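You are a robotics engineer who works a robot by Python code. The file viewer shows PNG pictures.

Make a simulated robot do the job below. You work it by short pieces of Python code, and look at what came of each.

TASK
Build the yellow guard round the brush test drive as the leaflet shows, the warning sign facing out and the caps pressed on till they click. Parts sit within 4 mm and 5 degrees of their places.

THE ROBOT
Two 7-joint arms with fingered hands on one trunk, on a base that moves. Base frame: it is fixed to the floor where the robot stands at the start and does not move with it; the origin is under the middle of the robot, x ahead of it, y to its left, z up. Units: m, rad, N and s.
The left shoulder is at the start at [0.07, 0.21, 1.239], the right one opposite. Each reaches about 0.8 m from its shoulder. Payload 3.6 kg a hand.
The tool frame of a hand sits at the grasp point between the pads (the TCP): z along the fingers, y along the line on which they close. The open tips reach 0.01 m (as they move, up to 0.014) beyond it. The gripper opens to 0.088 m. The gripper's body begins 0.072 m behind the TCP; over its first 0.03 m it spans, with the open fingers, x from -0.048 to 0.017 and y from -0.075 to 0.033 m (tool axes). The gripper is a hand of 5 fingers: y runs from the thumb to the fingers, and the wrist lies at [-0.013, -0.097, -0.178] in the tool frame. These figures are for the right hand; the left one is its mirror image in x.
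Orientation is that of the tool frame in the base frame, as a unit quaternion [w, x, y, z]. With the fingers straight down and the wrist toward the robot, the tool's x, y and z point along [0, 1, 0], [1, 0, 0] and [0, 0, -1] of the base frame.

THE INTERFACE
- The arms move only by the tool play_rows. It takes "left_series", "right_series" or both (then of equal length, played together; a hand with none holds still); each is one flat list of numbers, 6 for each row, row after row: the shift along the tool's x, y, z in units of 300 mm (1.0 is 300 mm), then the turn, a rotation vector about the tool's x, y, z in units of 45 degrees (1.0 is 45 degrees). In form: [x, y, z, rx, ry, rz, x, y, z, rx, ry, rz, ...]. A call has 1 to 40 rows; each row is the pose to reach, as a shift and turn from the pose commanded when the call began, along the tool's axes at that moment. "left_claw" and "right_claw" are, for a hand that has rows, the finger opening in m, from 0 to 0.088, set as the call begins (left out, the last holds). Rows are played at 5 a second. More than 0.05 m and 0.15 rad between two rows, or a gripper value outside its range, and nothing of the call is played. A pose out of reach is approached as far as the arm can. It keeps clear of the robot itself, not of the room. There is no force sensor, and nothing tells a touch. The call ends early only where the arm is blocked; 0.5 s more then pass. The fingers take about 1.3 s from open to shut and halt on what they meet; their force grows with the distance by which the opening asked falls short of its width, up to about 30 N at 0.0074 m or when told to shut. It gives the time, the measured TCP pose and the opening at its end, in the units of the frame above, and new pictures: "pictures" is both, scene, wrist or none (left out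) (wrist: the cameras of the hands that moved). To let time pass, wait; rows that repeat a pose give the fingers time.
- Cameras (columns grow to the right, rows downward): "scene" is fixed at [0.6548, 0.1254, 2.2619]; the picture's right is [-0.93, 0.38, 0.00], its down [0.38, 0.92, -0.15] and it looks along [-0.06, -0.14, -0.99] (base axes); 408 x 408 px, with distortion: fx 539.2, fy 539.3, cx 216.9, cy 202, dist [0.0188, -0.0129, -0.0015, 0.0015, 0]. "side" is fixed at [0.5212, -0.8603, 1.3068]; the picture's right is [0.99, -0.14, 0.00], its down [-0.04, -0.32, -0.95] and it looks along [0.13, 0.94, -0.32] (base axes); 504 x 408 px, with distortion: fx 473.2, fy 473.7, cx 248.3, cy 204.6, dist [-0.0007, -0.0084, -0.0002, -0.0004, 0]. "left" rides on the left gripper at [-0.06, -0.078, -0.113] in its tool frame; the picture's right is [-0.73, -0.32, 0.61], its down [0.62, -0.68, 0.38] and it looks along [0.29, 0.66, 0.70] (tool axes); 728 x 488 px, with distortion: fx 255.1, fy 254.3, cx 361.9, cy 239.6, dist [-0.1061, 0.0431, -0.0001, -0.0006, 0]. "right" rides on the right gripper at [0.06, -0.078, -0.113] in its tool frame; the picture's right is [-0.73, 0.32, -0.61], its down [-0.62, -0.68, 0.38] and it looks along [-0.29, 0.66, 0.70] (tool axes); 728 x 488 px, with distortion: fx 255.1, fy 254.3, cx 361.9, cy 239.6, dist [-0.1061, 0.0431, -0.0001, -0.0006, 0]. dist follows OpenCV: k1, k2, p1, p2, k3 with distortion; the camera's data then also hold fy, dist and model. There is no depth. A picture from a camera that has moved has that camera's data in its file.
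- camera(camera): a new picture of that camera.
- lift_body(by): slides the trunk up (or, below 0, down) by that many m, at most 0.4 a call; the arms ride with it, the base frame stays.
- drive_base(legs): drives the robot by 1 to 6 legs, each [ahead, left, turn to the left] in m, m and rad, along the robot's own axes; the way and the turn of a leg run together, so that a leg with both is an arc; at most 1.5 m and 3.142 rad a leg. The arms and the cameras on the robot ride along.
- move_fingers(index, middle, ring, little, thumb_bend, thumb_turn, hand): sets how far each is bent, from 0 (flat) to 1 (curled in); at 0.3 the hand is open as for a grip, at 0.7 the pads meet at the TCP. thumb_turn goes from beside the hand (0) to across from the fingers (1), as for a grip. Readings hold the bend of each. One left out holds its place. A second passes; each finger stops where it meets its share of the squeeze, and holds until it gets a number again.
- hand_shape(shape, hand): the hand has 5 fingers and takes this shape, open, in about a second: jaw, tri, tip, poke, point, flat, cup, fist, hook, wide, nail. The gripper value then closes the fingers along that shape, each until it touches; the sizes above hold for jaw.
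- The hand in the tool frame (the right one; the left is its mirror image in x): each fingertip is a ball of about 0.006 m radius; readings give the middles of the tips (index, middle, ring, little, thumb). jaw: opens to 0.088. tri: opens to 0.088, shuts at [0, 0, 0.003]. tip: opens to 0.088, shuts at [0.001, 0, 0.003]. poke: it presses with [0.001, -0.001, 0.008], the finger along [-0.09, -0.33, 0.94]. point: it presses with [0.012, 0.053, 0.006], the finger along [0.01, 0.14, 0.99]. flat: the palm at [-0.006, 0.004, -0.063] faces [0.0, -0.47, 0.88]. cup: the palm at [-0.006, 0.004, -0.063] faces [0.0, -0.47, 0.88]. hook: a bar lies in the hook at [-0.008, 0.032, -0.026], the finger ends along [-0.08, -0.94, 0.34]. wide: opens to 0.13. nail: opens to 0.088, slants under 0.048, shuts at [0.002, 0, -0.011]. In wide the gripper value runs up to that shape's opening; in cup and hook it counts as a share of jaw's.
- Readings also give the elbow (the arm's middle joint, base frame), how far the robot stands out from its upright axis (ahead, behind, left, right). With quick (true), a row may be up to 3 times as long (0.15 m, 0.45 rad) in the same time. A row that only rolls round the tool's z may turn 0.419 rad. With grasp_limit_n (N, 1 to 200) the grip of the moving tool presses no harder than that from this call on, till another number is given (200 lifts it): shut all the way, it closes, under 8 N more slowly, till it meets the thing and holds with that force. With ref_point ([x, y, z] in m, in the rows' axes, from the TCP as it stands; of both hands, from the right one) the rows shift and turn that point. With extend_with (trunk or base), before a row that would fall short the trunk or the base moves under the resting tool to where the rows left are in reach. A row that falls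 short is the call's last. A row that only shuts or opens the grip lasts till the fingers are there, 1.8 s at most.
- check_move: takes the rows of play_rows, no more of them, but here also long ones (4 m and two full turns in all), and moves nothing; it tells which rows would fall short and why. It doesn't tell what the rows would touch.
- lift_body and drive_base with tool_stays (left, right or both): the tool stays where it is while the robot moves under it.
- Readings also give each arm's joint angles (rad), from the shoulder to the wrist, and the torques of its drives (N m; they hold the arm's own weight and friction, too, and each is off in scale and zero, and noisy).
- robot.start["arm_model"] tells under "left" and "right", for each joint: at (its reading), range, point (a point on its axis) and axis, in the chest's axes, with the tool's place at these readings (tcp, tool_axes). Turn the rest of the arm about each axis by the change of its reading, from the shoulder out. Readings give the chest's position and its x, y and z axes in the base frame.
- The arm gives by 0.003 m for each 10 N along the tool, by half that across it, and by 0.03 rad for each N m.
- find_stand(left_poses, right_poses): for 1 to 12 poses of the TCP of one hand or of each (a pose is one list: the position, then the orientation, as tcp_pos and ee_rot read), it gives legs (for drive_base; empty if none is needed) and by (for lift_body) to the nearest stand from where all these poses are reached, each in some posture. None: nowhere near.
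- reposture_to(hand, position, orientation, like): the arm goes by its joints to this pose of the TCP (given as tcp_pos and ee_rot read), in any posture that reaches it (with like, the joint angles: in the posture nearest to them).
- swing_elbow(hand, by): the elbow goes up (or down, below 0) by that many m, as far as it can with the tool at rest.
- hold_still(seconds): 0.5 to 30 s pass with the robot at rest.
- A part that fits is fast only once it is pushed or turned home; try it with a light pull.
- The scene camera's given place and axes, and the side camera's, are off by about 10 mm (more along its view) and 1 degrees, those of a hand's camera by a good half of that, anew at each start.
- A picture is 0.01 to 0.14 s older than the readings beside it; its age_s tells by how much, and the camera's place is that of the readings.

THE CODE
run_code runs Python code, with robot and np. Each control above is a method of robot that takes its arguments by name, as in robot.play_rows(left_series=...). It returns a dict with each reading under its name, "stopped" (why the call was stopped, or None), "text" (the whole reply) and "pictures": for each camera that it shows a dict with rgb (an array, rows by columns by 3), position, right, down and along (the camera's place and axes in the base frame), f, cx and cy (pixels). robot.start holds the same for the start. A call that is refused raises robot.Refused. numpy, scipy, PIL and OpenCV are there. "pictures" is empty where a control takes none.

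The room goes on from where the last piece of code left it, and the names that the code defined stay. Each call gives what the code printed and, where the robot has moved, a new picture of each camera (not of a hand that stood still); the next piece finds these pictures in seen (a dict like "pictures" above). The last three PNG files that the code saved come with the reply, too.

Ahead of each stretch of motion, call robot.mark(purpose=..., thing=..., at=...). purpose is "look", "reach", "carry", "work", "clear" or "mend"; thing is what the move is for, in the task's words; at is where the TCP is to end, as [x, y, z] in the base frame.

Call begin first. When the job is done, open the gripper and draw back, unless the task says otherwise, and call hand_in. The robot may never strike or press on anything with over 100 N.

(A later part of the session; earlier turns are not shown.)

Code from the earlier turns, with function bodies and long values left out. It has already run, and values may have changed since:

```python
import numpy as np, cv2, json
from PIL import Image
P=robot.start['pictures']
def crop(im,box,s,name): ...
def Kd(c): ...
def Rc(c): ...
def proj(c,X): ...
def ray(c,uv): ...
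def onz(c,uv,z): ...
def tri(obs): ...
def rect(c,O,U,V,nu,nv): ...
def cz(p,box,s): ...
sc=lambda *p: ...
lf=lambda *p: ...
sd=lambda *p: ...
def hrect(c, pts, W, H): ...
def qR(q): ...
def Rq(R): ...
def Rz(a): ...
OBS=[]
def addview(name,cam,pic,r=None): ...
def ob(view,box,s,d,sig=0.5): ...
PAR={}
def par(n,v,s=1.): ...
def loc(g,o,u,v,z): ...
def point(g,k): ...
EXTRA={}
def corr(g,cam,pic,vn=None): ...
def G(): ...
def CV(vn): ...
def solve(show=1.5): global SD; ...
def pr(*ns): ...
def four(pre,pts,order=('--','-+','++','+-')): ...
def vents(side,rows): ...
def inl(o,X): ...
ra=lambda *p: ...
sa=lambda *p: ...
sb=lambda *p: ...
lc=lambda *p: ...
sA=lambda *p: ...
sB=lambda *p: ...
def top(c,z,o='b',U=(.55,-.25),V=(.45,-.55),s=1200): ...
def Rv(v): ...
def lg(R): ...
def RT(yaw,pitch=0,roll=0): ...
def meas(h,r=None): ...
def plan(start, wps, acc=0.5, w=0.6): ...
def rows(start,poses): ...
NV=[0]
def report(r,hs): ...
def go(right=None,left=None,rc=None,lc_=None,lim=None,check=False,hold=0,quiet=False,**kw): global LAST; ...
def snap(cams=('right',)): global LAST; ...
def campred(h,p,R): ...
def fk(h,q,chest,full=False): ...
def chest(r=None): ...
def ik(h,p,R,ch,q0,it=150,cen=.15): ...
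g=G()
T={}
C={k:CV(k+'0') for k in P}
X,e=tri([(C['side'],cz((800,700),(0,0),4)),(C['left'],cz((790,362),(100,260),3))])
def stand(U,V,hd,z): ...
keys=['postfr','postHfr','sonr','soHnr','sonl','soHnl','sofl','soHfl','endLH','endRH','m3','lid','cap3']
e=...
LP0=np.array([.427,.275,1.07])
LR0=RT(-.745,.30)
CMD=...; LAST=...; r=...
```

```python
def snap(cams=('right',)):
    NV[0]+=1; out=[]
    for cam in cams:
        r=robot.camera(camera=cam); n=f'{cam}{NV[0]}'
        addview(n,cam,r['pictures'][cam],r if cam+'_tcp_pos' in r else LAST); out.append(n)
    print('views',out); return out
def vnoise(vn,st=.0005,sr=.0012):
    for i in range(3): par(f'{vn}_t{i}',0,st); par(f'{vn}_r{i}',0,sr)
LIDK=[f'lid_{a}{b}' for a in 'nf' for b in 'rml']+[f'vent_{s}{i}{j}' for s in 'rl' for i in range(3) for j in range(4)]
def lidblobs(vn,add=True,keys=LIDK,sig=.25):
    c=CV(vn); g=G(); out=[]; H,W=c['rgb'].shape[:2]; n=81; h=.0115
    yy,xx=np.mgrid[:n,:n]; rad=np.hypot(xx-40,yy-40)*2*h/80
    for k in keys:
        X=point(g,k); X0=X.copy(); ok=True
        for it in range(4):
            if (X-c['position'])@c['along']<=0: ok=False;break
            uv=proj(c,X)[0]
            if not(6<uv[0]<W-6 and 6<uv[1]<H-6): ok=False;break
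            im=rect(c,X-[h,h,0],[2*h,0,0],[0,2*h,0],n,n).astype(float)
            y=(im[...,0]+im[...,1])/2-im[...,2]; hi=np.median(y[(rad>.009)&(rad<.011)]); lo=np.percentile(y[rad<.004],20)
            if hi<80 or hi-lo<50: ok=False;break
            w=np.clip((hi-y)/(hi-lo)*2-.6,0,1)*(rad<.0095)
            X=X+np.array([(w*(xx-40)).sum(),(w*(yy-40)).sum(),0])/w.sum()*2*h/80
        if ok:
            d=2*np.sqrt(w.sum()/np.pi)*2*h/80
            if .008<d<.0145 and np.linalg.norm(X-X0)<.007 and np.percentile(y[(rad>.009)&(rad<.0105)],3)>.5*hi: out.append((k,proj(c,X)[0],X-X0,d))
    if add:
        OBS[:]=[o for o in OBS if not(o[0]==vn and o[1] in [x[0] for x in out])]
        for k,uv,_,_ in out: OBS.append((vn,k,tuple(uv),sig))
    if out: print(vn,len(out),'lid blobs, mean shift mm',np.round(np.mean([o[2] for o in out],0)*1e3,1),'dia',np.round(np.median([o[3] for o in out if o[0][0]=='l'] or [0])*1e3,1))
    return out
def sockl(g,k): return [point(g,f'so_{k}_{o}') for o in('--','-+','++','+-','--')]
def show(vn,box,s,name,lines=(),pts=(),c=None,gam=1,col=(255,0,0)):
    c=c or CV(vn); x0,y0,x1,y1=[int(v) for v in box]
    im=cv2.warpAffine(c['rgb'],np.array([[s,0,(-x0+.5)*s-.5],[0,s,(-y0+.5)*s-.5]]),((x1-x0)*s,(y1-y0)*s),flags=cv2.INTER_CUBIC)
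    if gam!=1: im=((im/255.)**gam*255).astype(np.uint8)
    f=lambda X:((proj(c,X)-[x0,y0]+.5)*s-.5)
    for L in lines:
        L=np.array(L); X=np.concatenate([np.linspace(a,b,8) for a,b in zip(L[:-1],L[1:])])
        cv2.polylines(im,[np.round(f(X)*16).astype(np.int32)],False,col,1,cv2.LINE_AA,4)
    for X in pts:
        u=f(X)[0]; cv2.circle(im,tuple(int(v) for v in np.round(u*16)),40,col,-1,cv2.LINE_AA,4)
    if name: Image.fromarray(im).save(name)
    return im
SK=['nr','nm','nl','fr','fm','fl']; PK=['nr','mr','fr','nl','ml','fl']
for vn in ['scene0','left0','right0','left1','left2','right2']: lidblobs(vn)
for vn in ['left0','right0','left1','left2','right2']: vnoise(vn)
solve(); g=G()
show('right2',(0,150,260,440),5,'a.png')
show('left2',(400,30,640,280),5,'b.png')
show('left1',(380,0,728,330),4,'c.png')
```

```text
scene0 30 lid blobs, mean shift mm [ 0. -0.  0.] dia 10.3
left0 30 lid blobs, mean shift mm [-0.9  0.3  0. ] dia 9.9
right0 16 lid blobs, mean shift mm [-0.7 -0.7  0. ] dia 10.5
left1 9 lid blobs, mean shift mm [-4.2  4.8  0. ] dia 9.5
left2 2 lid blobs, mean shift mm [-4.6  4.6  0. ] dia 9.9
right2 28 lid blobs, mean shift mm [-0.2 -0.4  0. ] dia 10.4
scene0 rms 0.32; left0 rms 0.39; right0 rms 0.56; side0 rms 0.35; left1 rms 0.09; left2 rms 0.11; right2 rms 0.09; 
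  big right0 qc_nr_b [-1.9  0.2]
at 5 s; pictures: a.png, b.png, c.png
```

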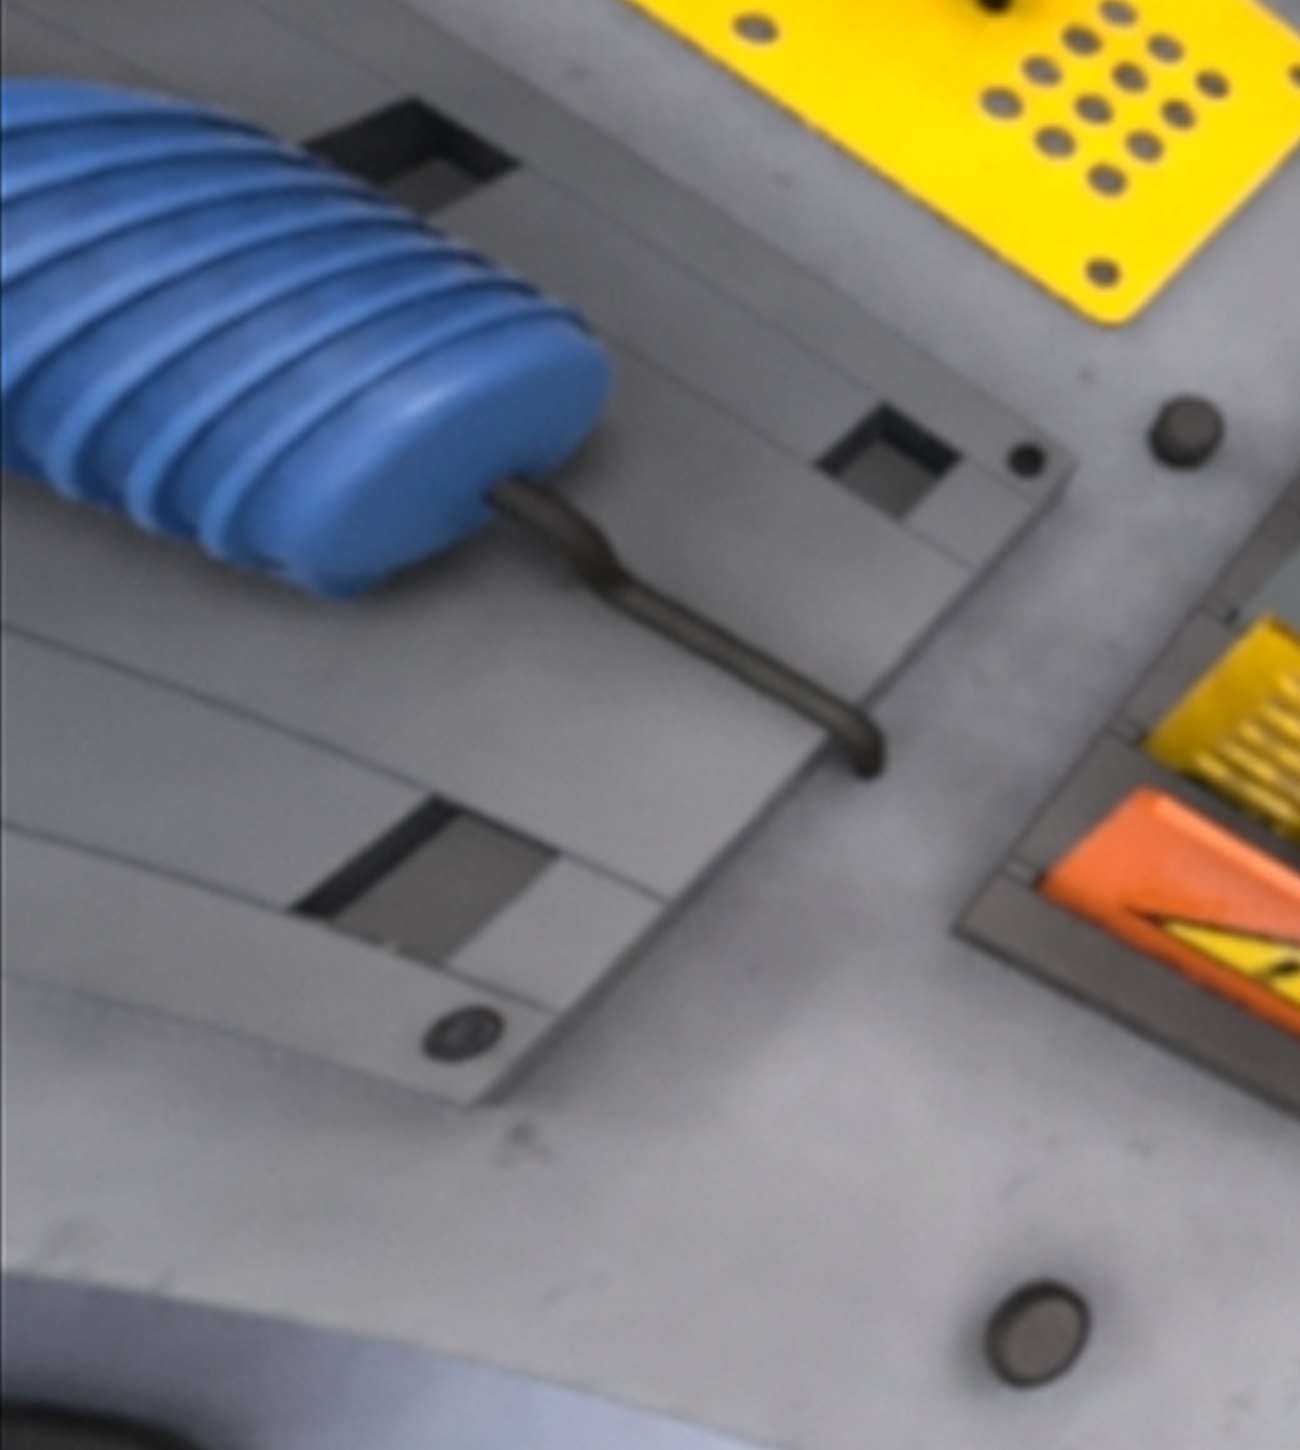

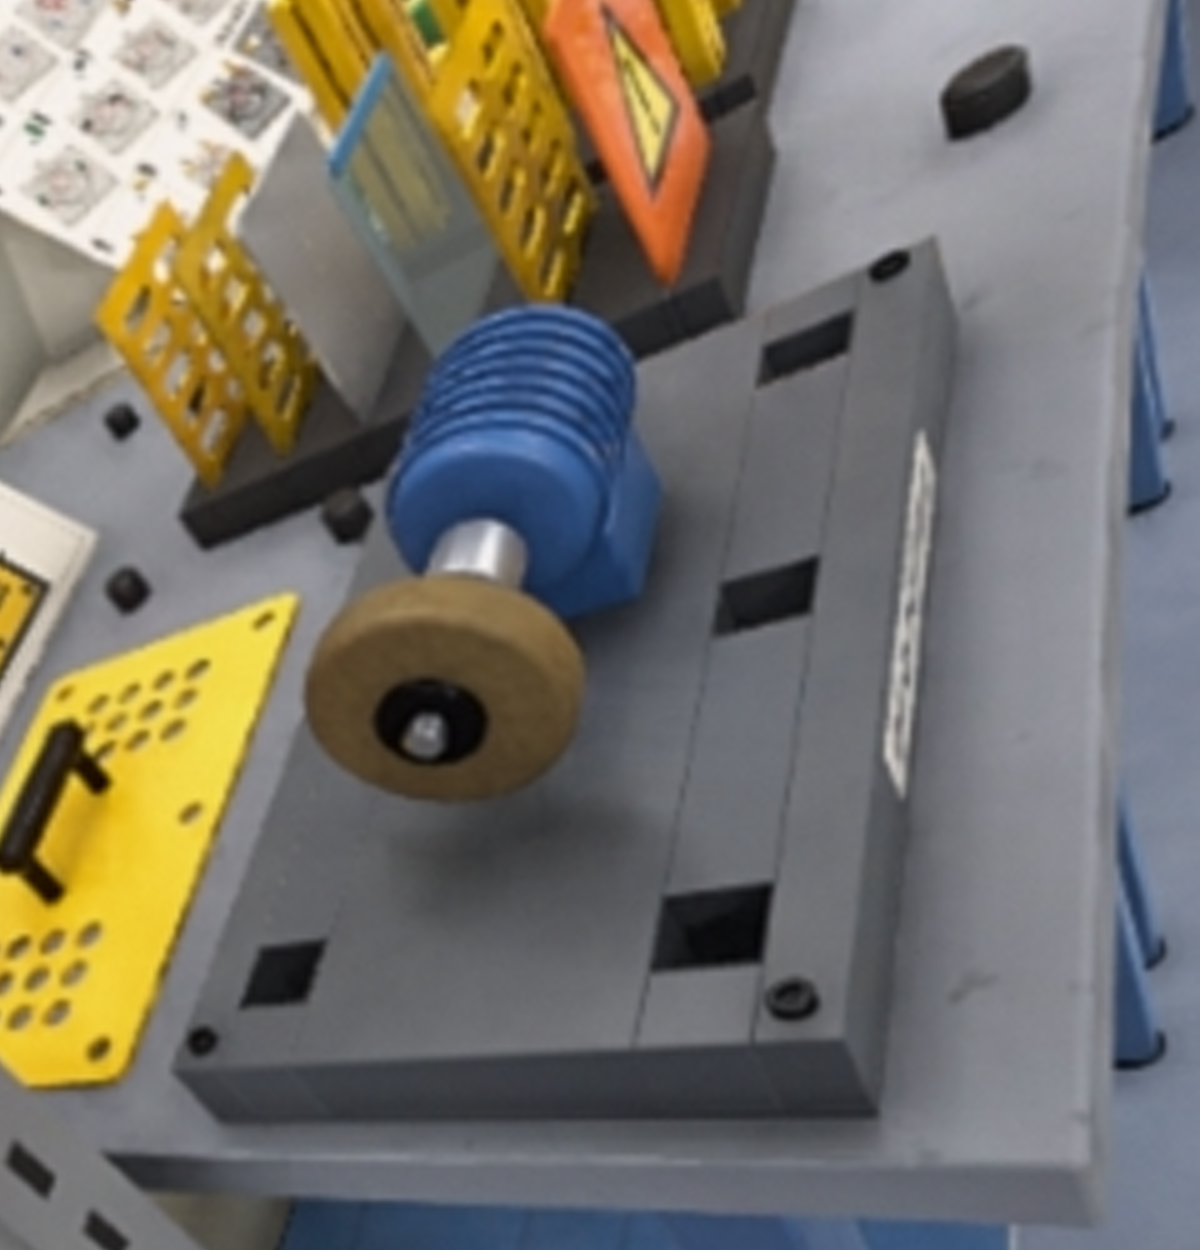

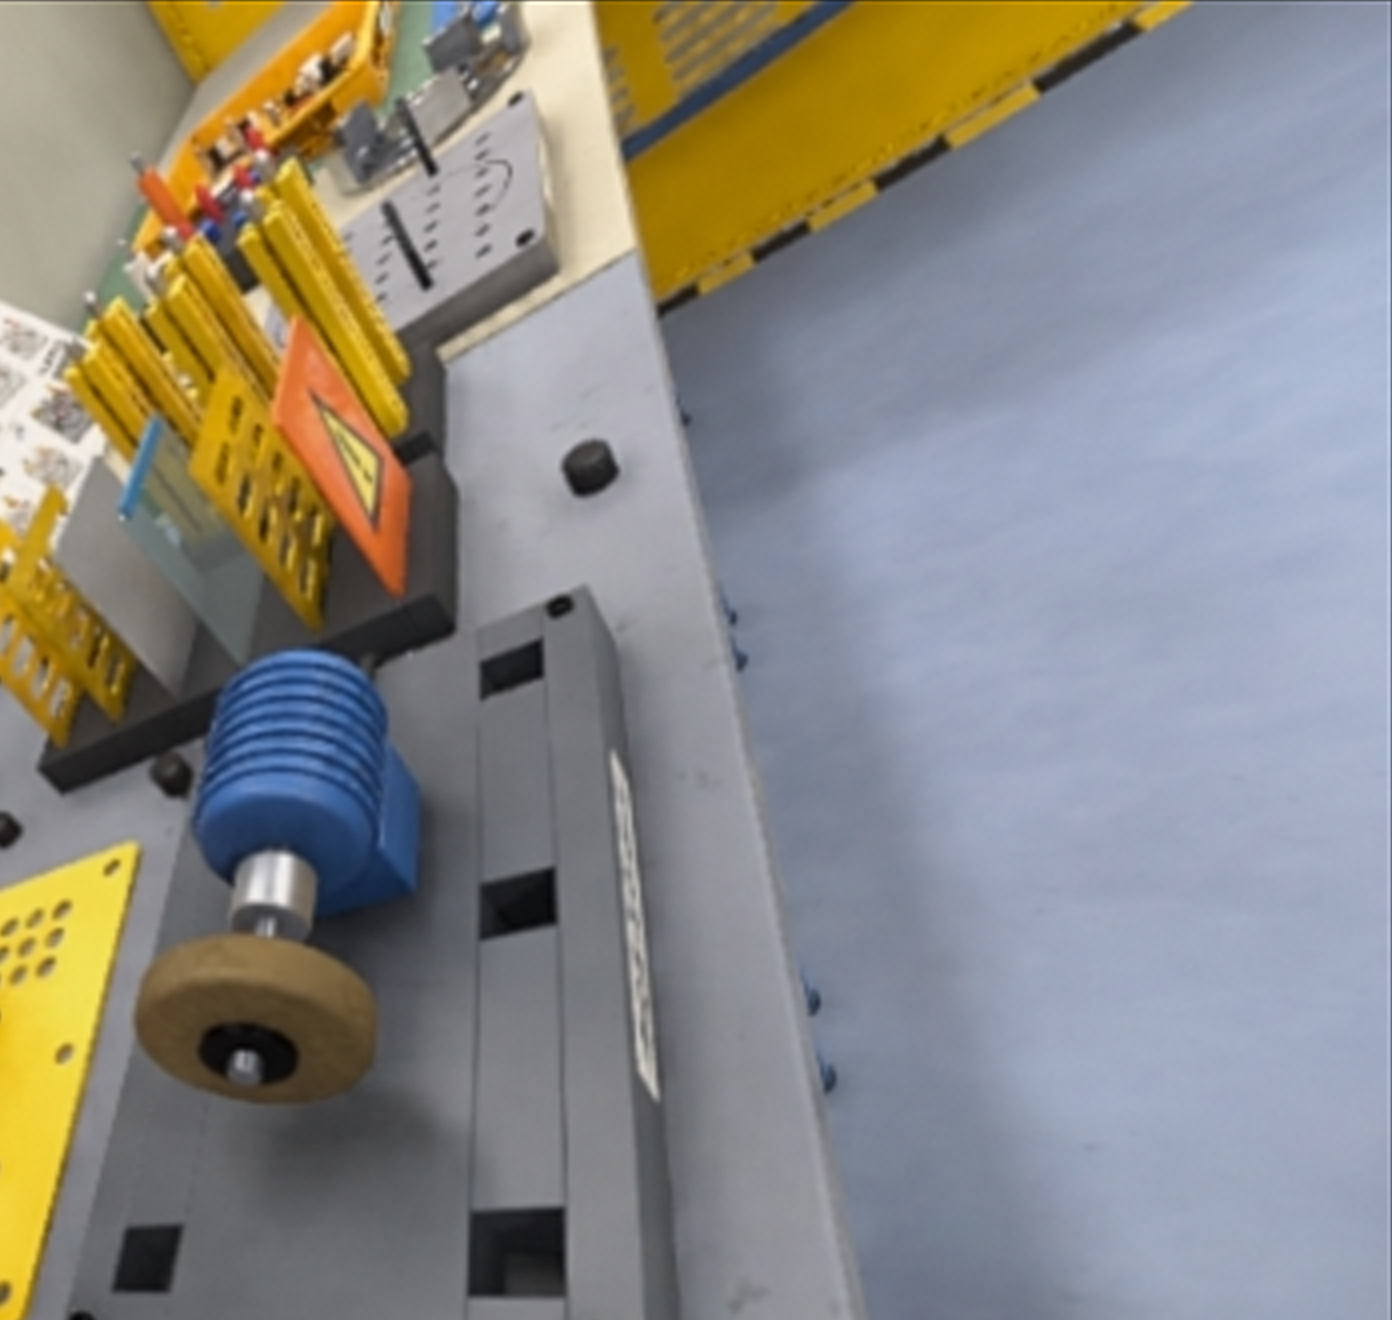

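```python
d=four('so_fr',[(900,521),(813,465),(883,400),(964,457)])|four('so_nr',[(444,964),(286,912),(437,793),(564,854)])|{'so_fm_++':(414,95),'so_fm_+-':(526,162),'scr_fr':(1026,459),'scr_nr':(463,1032),'cap_1':(1036,1339),'cap_2':(1187,425)}
ob('right2',(0,150),5,d,.45); ob('right2',(0,150),5,{'rc_nl_t':(952,930),'bc_nr_t':(468,1108),'bc_fr_t':(1076,457)},1.)
d=four('so_nr',[(853,309),(848,350),(755,387),(763,346)])|four('so_nm',[(819,556),(812,611),(712,637),(721,583)])|four('so_nl',[(774,883),(763,962),(650,971),(663,897)])|four('so_fl',[(327,938),(304,1001),(239,1008),(261,947)])
d|={'scr_nr':(889,264),'scr_nl':(792,998),'scr_fl':(202,1040),'bc_nl_t':(841,1039),'bc_nl_b':(877,1113),'bc_fl_t':(174,1070),'bc_fl_b':(222,1121),'bc_nr_t':(933,234),'rc_fl_t':(179,514),'rc_fl_b':(203,549),'rc_nl_t':(719,278)}
ob('left2',(400,30),5,d,.5)
d=four('so_nr',[(542,638),(543,678),(480,699),(480,661)])|four('so_nm',[(554,868),(557,923),(479,940),(479,886)])|four('so_nl',[(564,1207),(567,1295),(468,1298),(470,1210)])|four('so_fl',[(185,1223),(172,1289),(112,1293),(126,1227)])|{'scr_nr':(560,605),'rc_fl_t':(38,767),'rc_fl_b':(62,795)}
ob('left1',(380,0),4,d,.5)
for vn in ['left1','left2']: lidblobs(vn)
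solve(); g=G()
pr(*[n for n in PAR if n.split('_')[0] in('right','left')]); pr('bx','by','ba','bz','tz','ss','qx','qy','qa','ph','pc','qu','qv')
for vn in ['left0','right0','left1','left2','right2']: print(vn,np.round([g[f'{vn}_{a}{i}']*1e3 for a in 'tr' for i in range(3)],1))
ch=chest(); q0=np.array(LAST['right_joint angles'])
p1=point(g,'po_nr_c')+[0,0,.10]
q1,e,m,el=ik('right',p1,RT(g['qa']),ch,[1.6,.9,-1.5,1.5,1.4,-1,.3]); print(q1,e,m,el)
for t in np.linspace(0,1,7):
    Tt,Rt,pts,_=fk('right',q0+(q1-q0)*t,ch,True); print(Tt.round(3),lg(Rt@RT(g['qa']).T).round(2),pts[3].round(2))
r=robot.check_move(right_series=rows(CMD['right'],[(p1,RT(g['qa'])),(p1+[0,0,-.11],RT(g['qa'])),(p1+[0,0,.07],RT(g['qa'])),(loc(g,'b',.06,.12,1.18),RT(g['qa']))])); print(r['text'])
```

```text
left1 23 lid blobs, mean shift mm [-0.2 -0.1  0. ] dia 9.6
left2 16 lid blobs, mean shift mm [-0.5 -0.1  0. ] dia 10.1
scene0 rms 0.33; left0 rms 0.38; right0 rms 0.56; side0 rms 0.37; right2 rms 0.43; left2 rms 0.3; left1 rms 0.3; 
  big right0 bc_nr_t [-0.9 -1.3]
  big right0 qc_nr_b [-1.8  0.2]
  big right2 rc_nl_t [ 1.1 -1.3]
left_t0=-0.0010±0.0023  left_r0=-0.0063±0.0021  left_t1=-0.0022±0.0013  left_r1=-0.0020±0.0019  left_t2=0.0066±0.0015  left_r2=0.0001±0.0017  right_t0=-0.0032±0.0016  right_r0=-0.0040±0.0020  right_t1=-0.0019±0.0021  right_r1=-0.0092±0.0018  right_t2=0.0001±0.0019  right_r2=0.0021±0.0021  
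bx=0.5221±0.0012  by=0.1018±0.0013  ba=0.2235±0.0026  bz=0.8825±0.0024  tz=0.8509±0.0024  ss=0.0242±0.0001  qx=0.6847±0.0019  qy=-0.2999±0.0015  qa=0.2251±0.0041  ph=1.0142±0.0024  pc=0.0082±0.0001  qu=0.0621±0.0005  qv=0.0619±0.0008  
left0 [-0.2  0.3 -0.1 -0.4 -0.1  0.5]
right0 [-0.6 -0.3  0.1 -0.5 -0.2 -0. ]
left1 [ 0.2 -0.1 -0.2  0.3  0.2 -0.6]
left2 [ 0.  -0.2  0.4 -0.1 -0.1  0. ]
right2 [ 0.5  0.3 -0.1  0.4 -0.1  0.1]
[ 1.5598  1.4802 -1.3941  1.5695  1.5308 -1.0923  0.0647] 1.5153299369278183e-05 0.3213955215268143 [ 0.2554 -0.4297  1.2439]
[ 0.583 -0.155  1.143] [ 0.   -0.   -0.03] [ 0.28 -0.37  1.4 ]
[ 0.593 -0.257  1.171] [-0.02 -0.07 -0.19] [ 0.23 -0.4   1.38]
[ 0.586 -0.331  1.172] [ 0.01 -0.09 -0.28] [ 0.2  -0.43  1.35]
[ 0.582 -0.371  1.151] [ 0.05 -0.07 -0.31] [ 0.18 -0.44  1.31]
[ 0.589 -0.379  1.126] [ 0.08 -0.04 -0.25] [ 0.2  -0.45  1.27]
[ 0.607 -0.365  1.11 ] [ 0.07 -0.01 -0.14] [ 0.22 -0.44  1.25]
[ 0.631 -0.343  1.114] [ 0. -0. -0.] [ 0.26 -0.43  1.24]
right hand would fall short: row 4 (row 4: joint 1, 2, 6 at its end (1 is at the shoulder); short by 0.15 m and 0.0 rad; another posture of the arm reaches the last pose; with extend_with the robot looks for a place from which the rows are in reach)
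right fingertips at the last pose, as now bent (base frame): [[0.598, 0.247, 1.178], [0.603, 0.233, 1.177], [0.606, 0.22, 1.18], [0.607, 0.207, 1.196], [0.503, 0.22, 1.179]]
at 5 s; pictures: scene, side
```

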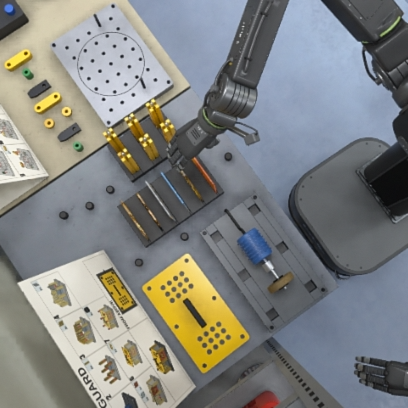

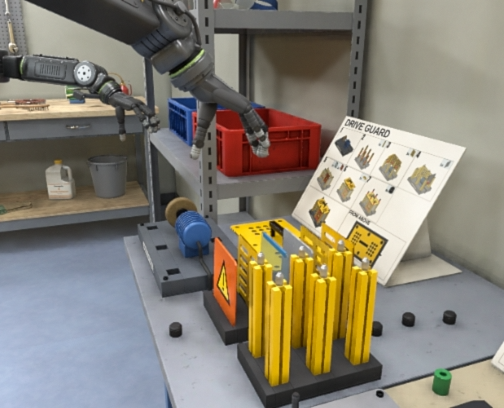

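```python
YA=.2245
p1=point(g,'po_nr_c')+[0,0,.085]
robot.mark(purpose='reach',thing='post',at=(p1-[0,0,.1]).tolist())
r=robot.reposture_to(hand='right',position=p1.tolist(),orientation=Rq(RT(YA)),like=q1.tolist()); LAST=r
CMD['right']=(p1,RT(YA)); report(r,['right'])
r=robot.hand_shape(shape='tri',hand='right'); LAST=r; print(r['text'])
v3=snap(('right','side','scene'))
```

```text
right pos [ 0.6307 -0.3432  1.0997] err mm [-0.2  0.3  0.5] rot err mrad [-2.8 -0.3 -0.7] gap 0.0877 q [0.977, 1.475, -0.812, 1.595, 1.473, -1.096, 0.072] tq [7.92, 4.76, 5.3, 0.76, 0.11, 0.41, 0.11]
t 8.9 stopped None chest [0.036, 0.0485, 1.2426]
clock: 9.8
left_tcp_pos: [0.401, 0.4015, 1.071]
left_ee_rot: [0.132, 0.865, 0.48, 0.073]
left_finger_gap: 0.0877
left_shape: jaw
left_bend: [0.3, 0.3, 0.3, 0.3, 0.3, 0.97]
left_fingertips: [[-0.0042, 0.0489, 0.002], [0.0091, 0.0494, 0.0025], [0.0228, 0.0498, -0.0011], [0.0357, 0.0478, -0.0163], [-0.0002, -0.0503, 0.0014]]
left_joint angles: [1.552, 1.663, -1.662, 2.243, 1.761, -0.559, -0.321]
left_joint torques: [4.79, -0.18, 5.93, 0.46, 0.06, 0.58, 0.07]
left_elbow: [0.004, 0.5697, 1.2408]
right_tcp_pos: [0.6307, -0.3432, 1.0998]
right_ee_rot: [0.001, 0.624, 0.782, -0.001]
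right_finger_gap: 0.0866
right_shape: tri
right_bend: [0.31, 0.3, 0.92, 0.92, 0.3, 0.97]
right_fingertips: [[0.0073, 0.0485, 0.0011], [-0.0065, 0.0495, 0.0025], [-0.0214, -0.0056, -0.0417], [-0.031, -0.008, -0.0462], [0.0004, -0.0505, 0.0008]]
right_joint angles: [0.977, 1.475, -0.812, 1.595, 1.475, -1.096, 0.072]
right_joint torques: [7.53, 4.43, 5.27, 0.49, 0.04, 0.41, 0.12]
right_elbow: [0.256, -0.4323, 1.2305]
trunk travel left (down, up): [-0.778, 0.162]
robot x, y, heading: [0.0311, 0.0482, 0.194]
stands out: [0.575, 0.267, 0.583, 0.583]
chest position: [0.0361, 0.0485, 1.2426]
chest axes: [[0.9812, 0.1928, -0.0016], [-0.1928, 0.9812, 0.0003], [0.0017, 0.0, 1.0]]
views ['right3', 'side3', 'scene3']
at 10 s; pictures: scene, right, side
```

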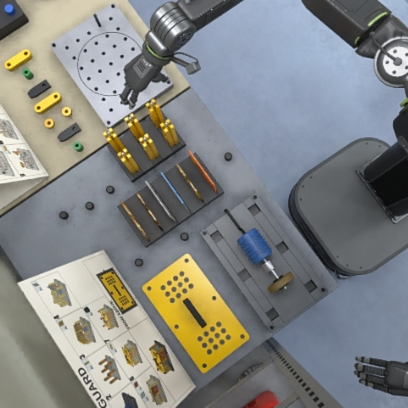

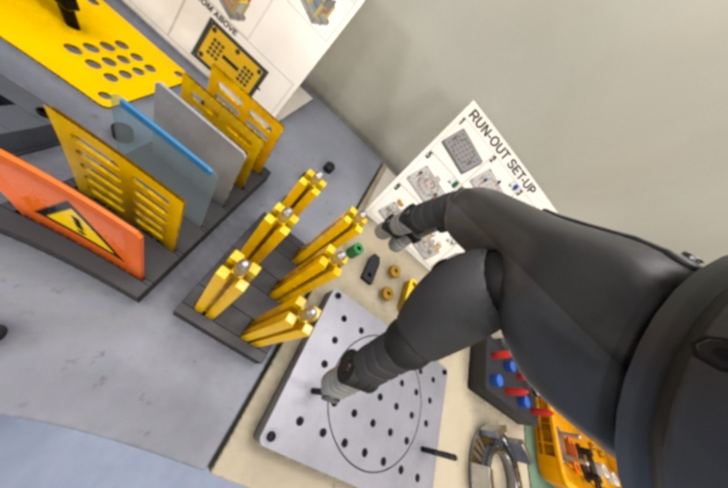

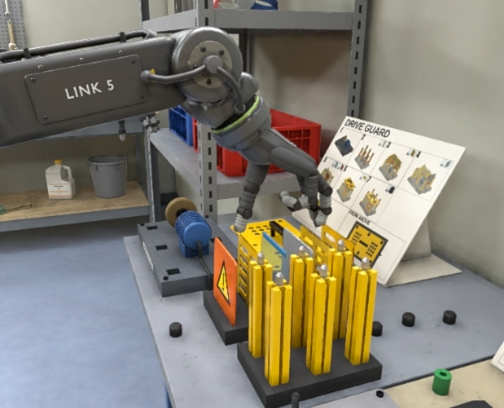

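```python
def tips(r=None,h='right'):
    r=r or LAST; p,R=meas(h,r); return p+np.array(r[h+'_fingertips'])@R.T
lidblobs('right3'); vnoise('right3')
pk=[point(g,f'po_{k}_{o}') for k in PK for o in('--','-+','++','+-','s')]
show('right3',(170,150,430,420),5,'a.png',pts=pk+list(tips()[[0,1,4]]))
show('side3',(215,130,395,310),7,'b.png',pts=list(tips()))
show('scene3',(105,50,195,150),10,'c.png',pts=list(tips()))
```

```text
right3 13 lid blobs, mean shift mm [-0.1  0.1  0. ] dia 10.4
at 10 s; pictures: a.png, b.png, c.png
```

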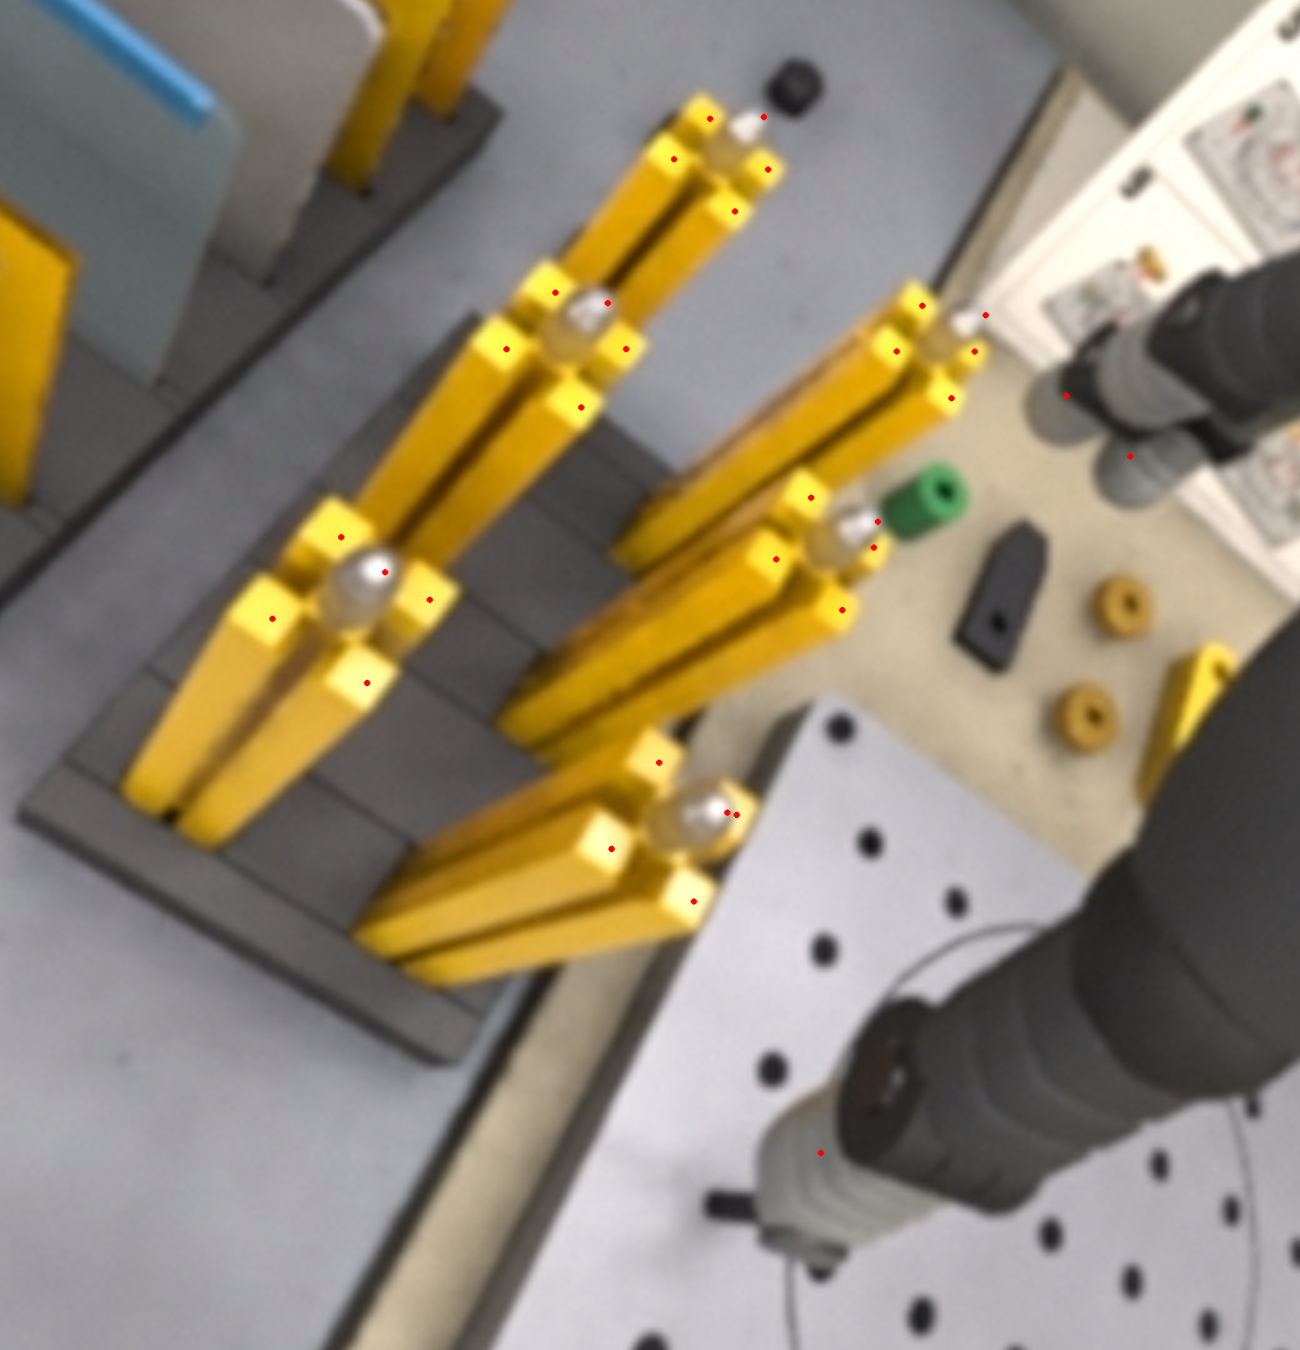

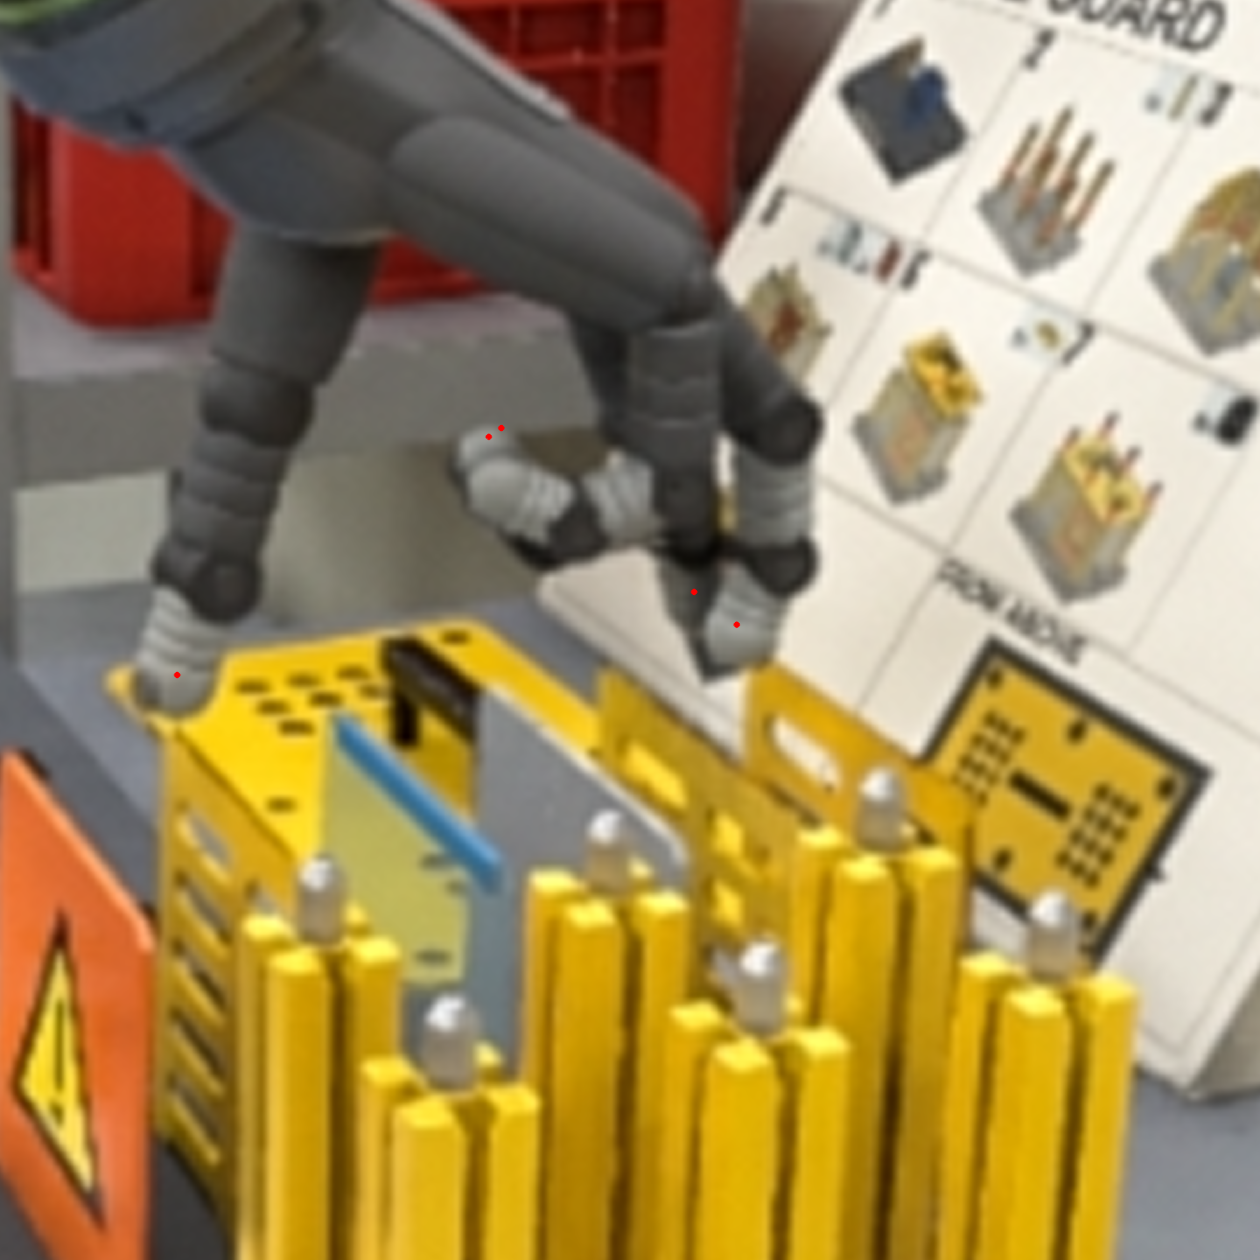

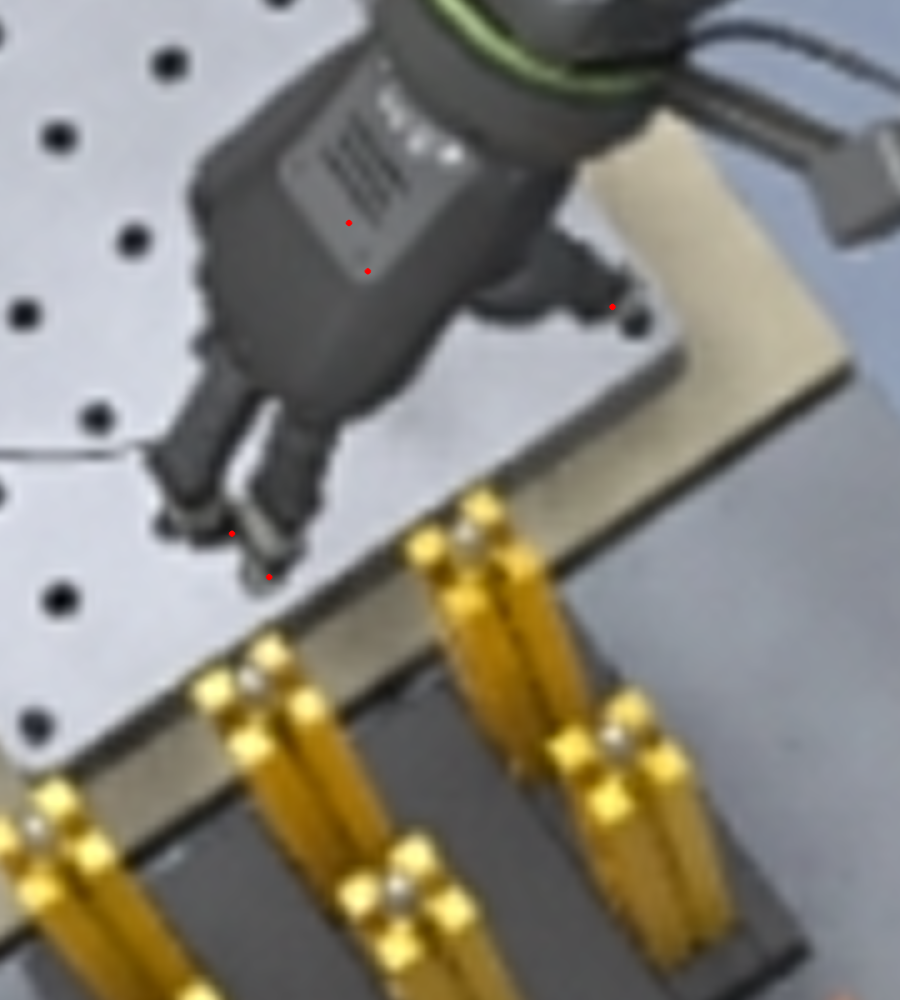

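```python
FIX={}
EXTRA['fix']=lambda g,t:FIX[t[1]]+np.array([g[f'fix{t[1]}{i}'] for i in range(3)])
def fixpt(n,X,s=.0008):
    FIX[n]=np.array(X)
    for i in range(3): par(f'fix{n}{i}',0,s)
tp=tips(); fixpt('i3',tp[0]);fixpt('m3',tp[1]);fixpt('t3',tp[4])
o4=('++','-+','--','+-')
d=four('po_nl',[(333,527),(265,608),(361,677),(426,593)],o4)|four('po_ml',[(548,285),(499,342),(575,402),(622,344)],o4)|four('po_fl',[(703,113),(667,154),(729,208),(764,167)],o4)
d|=four('po_nr',[(652,756),(604,843),(688,896)],o4)|four('po_mr',[(804,492),(768,554),(835,606)],o4)|four('po_fr',[(916,301),(890,346),(945,395)],o4)
ob('right3',(170,150),5,d,.4); ob('right3',(170,150),5,{'fix_m3':(1134,468),'fix_i3':(1060,408),'qc_nl_t':(20,808),'qc_fl_t':(476,312),'cap_6':(798,82)},1.)
ob('side3',(215,130),7,{'fix_t3':(173,679),'fix_m3':(742,631)},.6)
solve(); g=G()
pr(*[n for n in PAR if n.split('_')[0] in('right',)]); pr('bx','by','ba','bz','tz','ss','qx','qy','qa','ph','pc','qu','qv','sh')
print(point(g,'po_nr_c'))
```

```text
scene0 rms 0.34; left0 rms 0.39; right0 rms 0.57; side0 rms 0.36; right2 rms 0.42; left2 rms 0.3; left1 rms 0.31; right3 rms 0.3; side3 rms 0.25; 
  big right0 bc_nr_t [-0.9 -1.3]
  big right0 qc_nr_b [-1.9  0.3]
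  big right2 rc_nl_t [ 1.  -1.3]
right_t0=-0.0034±0.0007  right_r0=-0.0024±0.0015  right_t1=-0.0030±0.0007  right_r1=-0.0101±0.0015  right_t2=-0.0001±0.0008  right_r2=0.0012±0.0015  
bx=0.5221±0.0007  by=0.1032±0.0007  ba=0.2253±0.0016  bz=0.8831±0.0008  tz=0.8516±0.0008  ss=0.0241±0.0001  qx=0.6852±0.0007  qy=-0.2977±0.0007  qa=0.2261±0.0033  ph=1.0149±0.0007  pc=0.0083±0.0000  qu=0.0620±0.0005  qv=0.0618±0.0008  sh=0.0179±0.0003  
[ 0.6315 -0.3415  1.0149]
at 10 s; pictures: none, as the robot has not moved
```

```python
YA=.2255; RG=RT(YA)
pg=point(g,'po_nr_c')+[0,0,-.012]
robot.mark(purpose='reach',thing='post',at=pg.tolist())
go(right=[(pg+[0,0,.04],RG,.08,.02),(pg,RG,.06)],rc=.042)
v4=snap(('right','side'))
r=go(right=[(pg,RG,.05)],rc=0.)
print(r['right_fingertips'],r['right_bend'])
v5=snap(('right','side'))
a=show(v4[0],(240,170,440,400),4,None); b=show(v5[0],(240,170,440,400),4,None); Image.fromarray(np.hstack([a,b])).save('a.png')
a=show(v4[1],(220,200,340,400),5,None); b=show(v5[1],(220,200,340,400),5,None); Image.fromarray(np.hstack([a,b])).save('b.png')
```

```text
right pos [ 0.63   -0.3396  1.0035] err mm [-1.5  1.9  0.6] rot err mrad [-2.8 -0.3 -1.7] gap 0.0415 q [0.798, 1.47, -0.915, 1.593, 1.435, -0.813, 0.101] tq [6.97, 5.41, 5.22, 0.47, -0.01, 0.51, 0.14]
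t 12.0 stopped None chest [0.0361, 0.0485, 1.2426]
views ['right4', 'side4']
right pos [ 0.63   -0.3397  1.0031] err mm [-1.5  1.8  0.2] rot err mrad [-2.8 -0.3 -1.7] gap 0.0157 q [0.798, 1.47, -0.915, 1.593, 1.433, -0.813, 0.101] tq [7.28, 5.87, 5.39, 0.41, 0.07, 0.54, 0.1]
t 13.6 stopped None chest [0.0362, 0.0484, 1.2425]
[[0.0085, 0.0117, 0.0029], [-0.008, 0.011, 0.0033], [-0.0217, -0.0064, -0.0481], [-0.0299, -0.0074, -0.0522], [0.0001, -0.0168, 0.0015]] [0.65, 0.65, 0.97, 0.97, 0.61, 1.0]
views ['right5', 'side5']
at 14 s; pictures: scene, right, side, a.png, b.png
```

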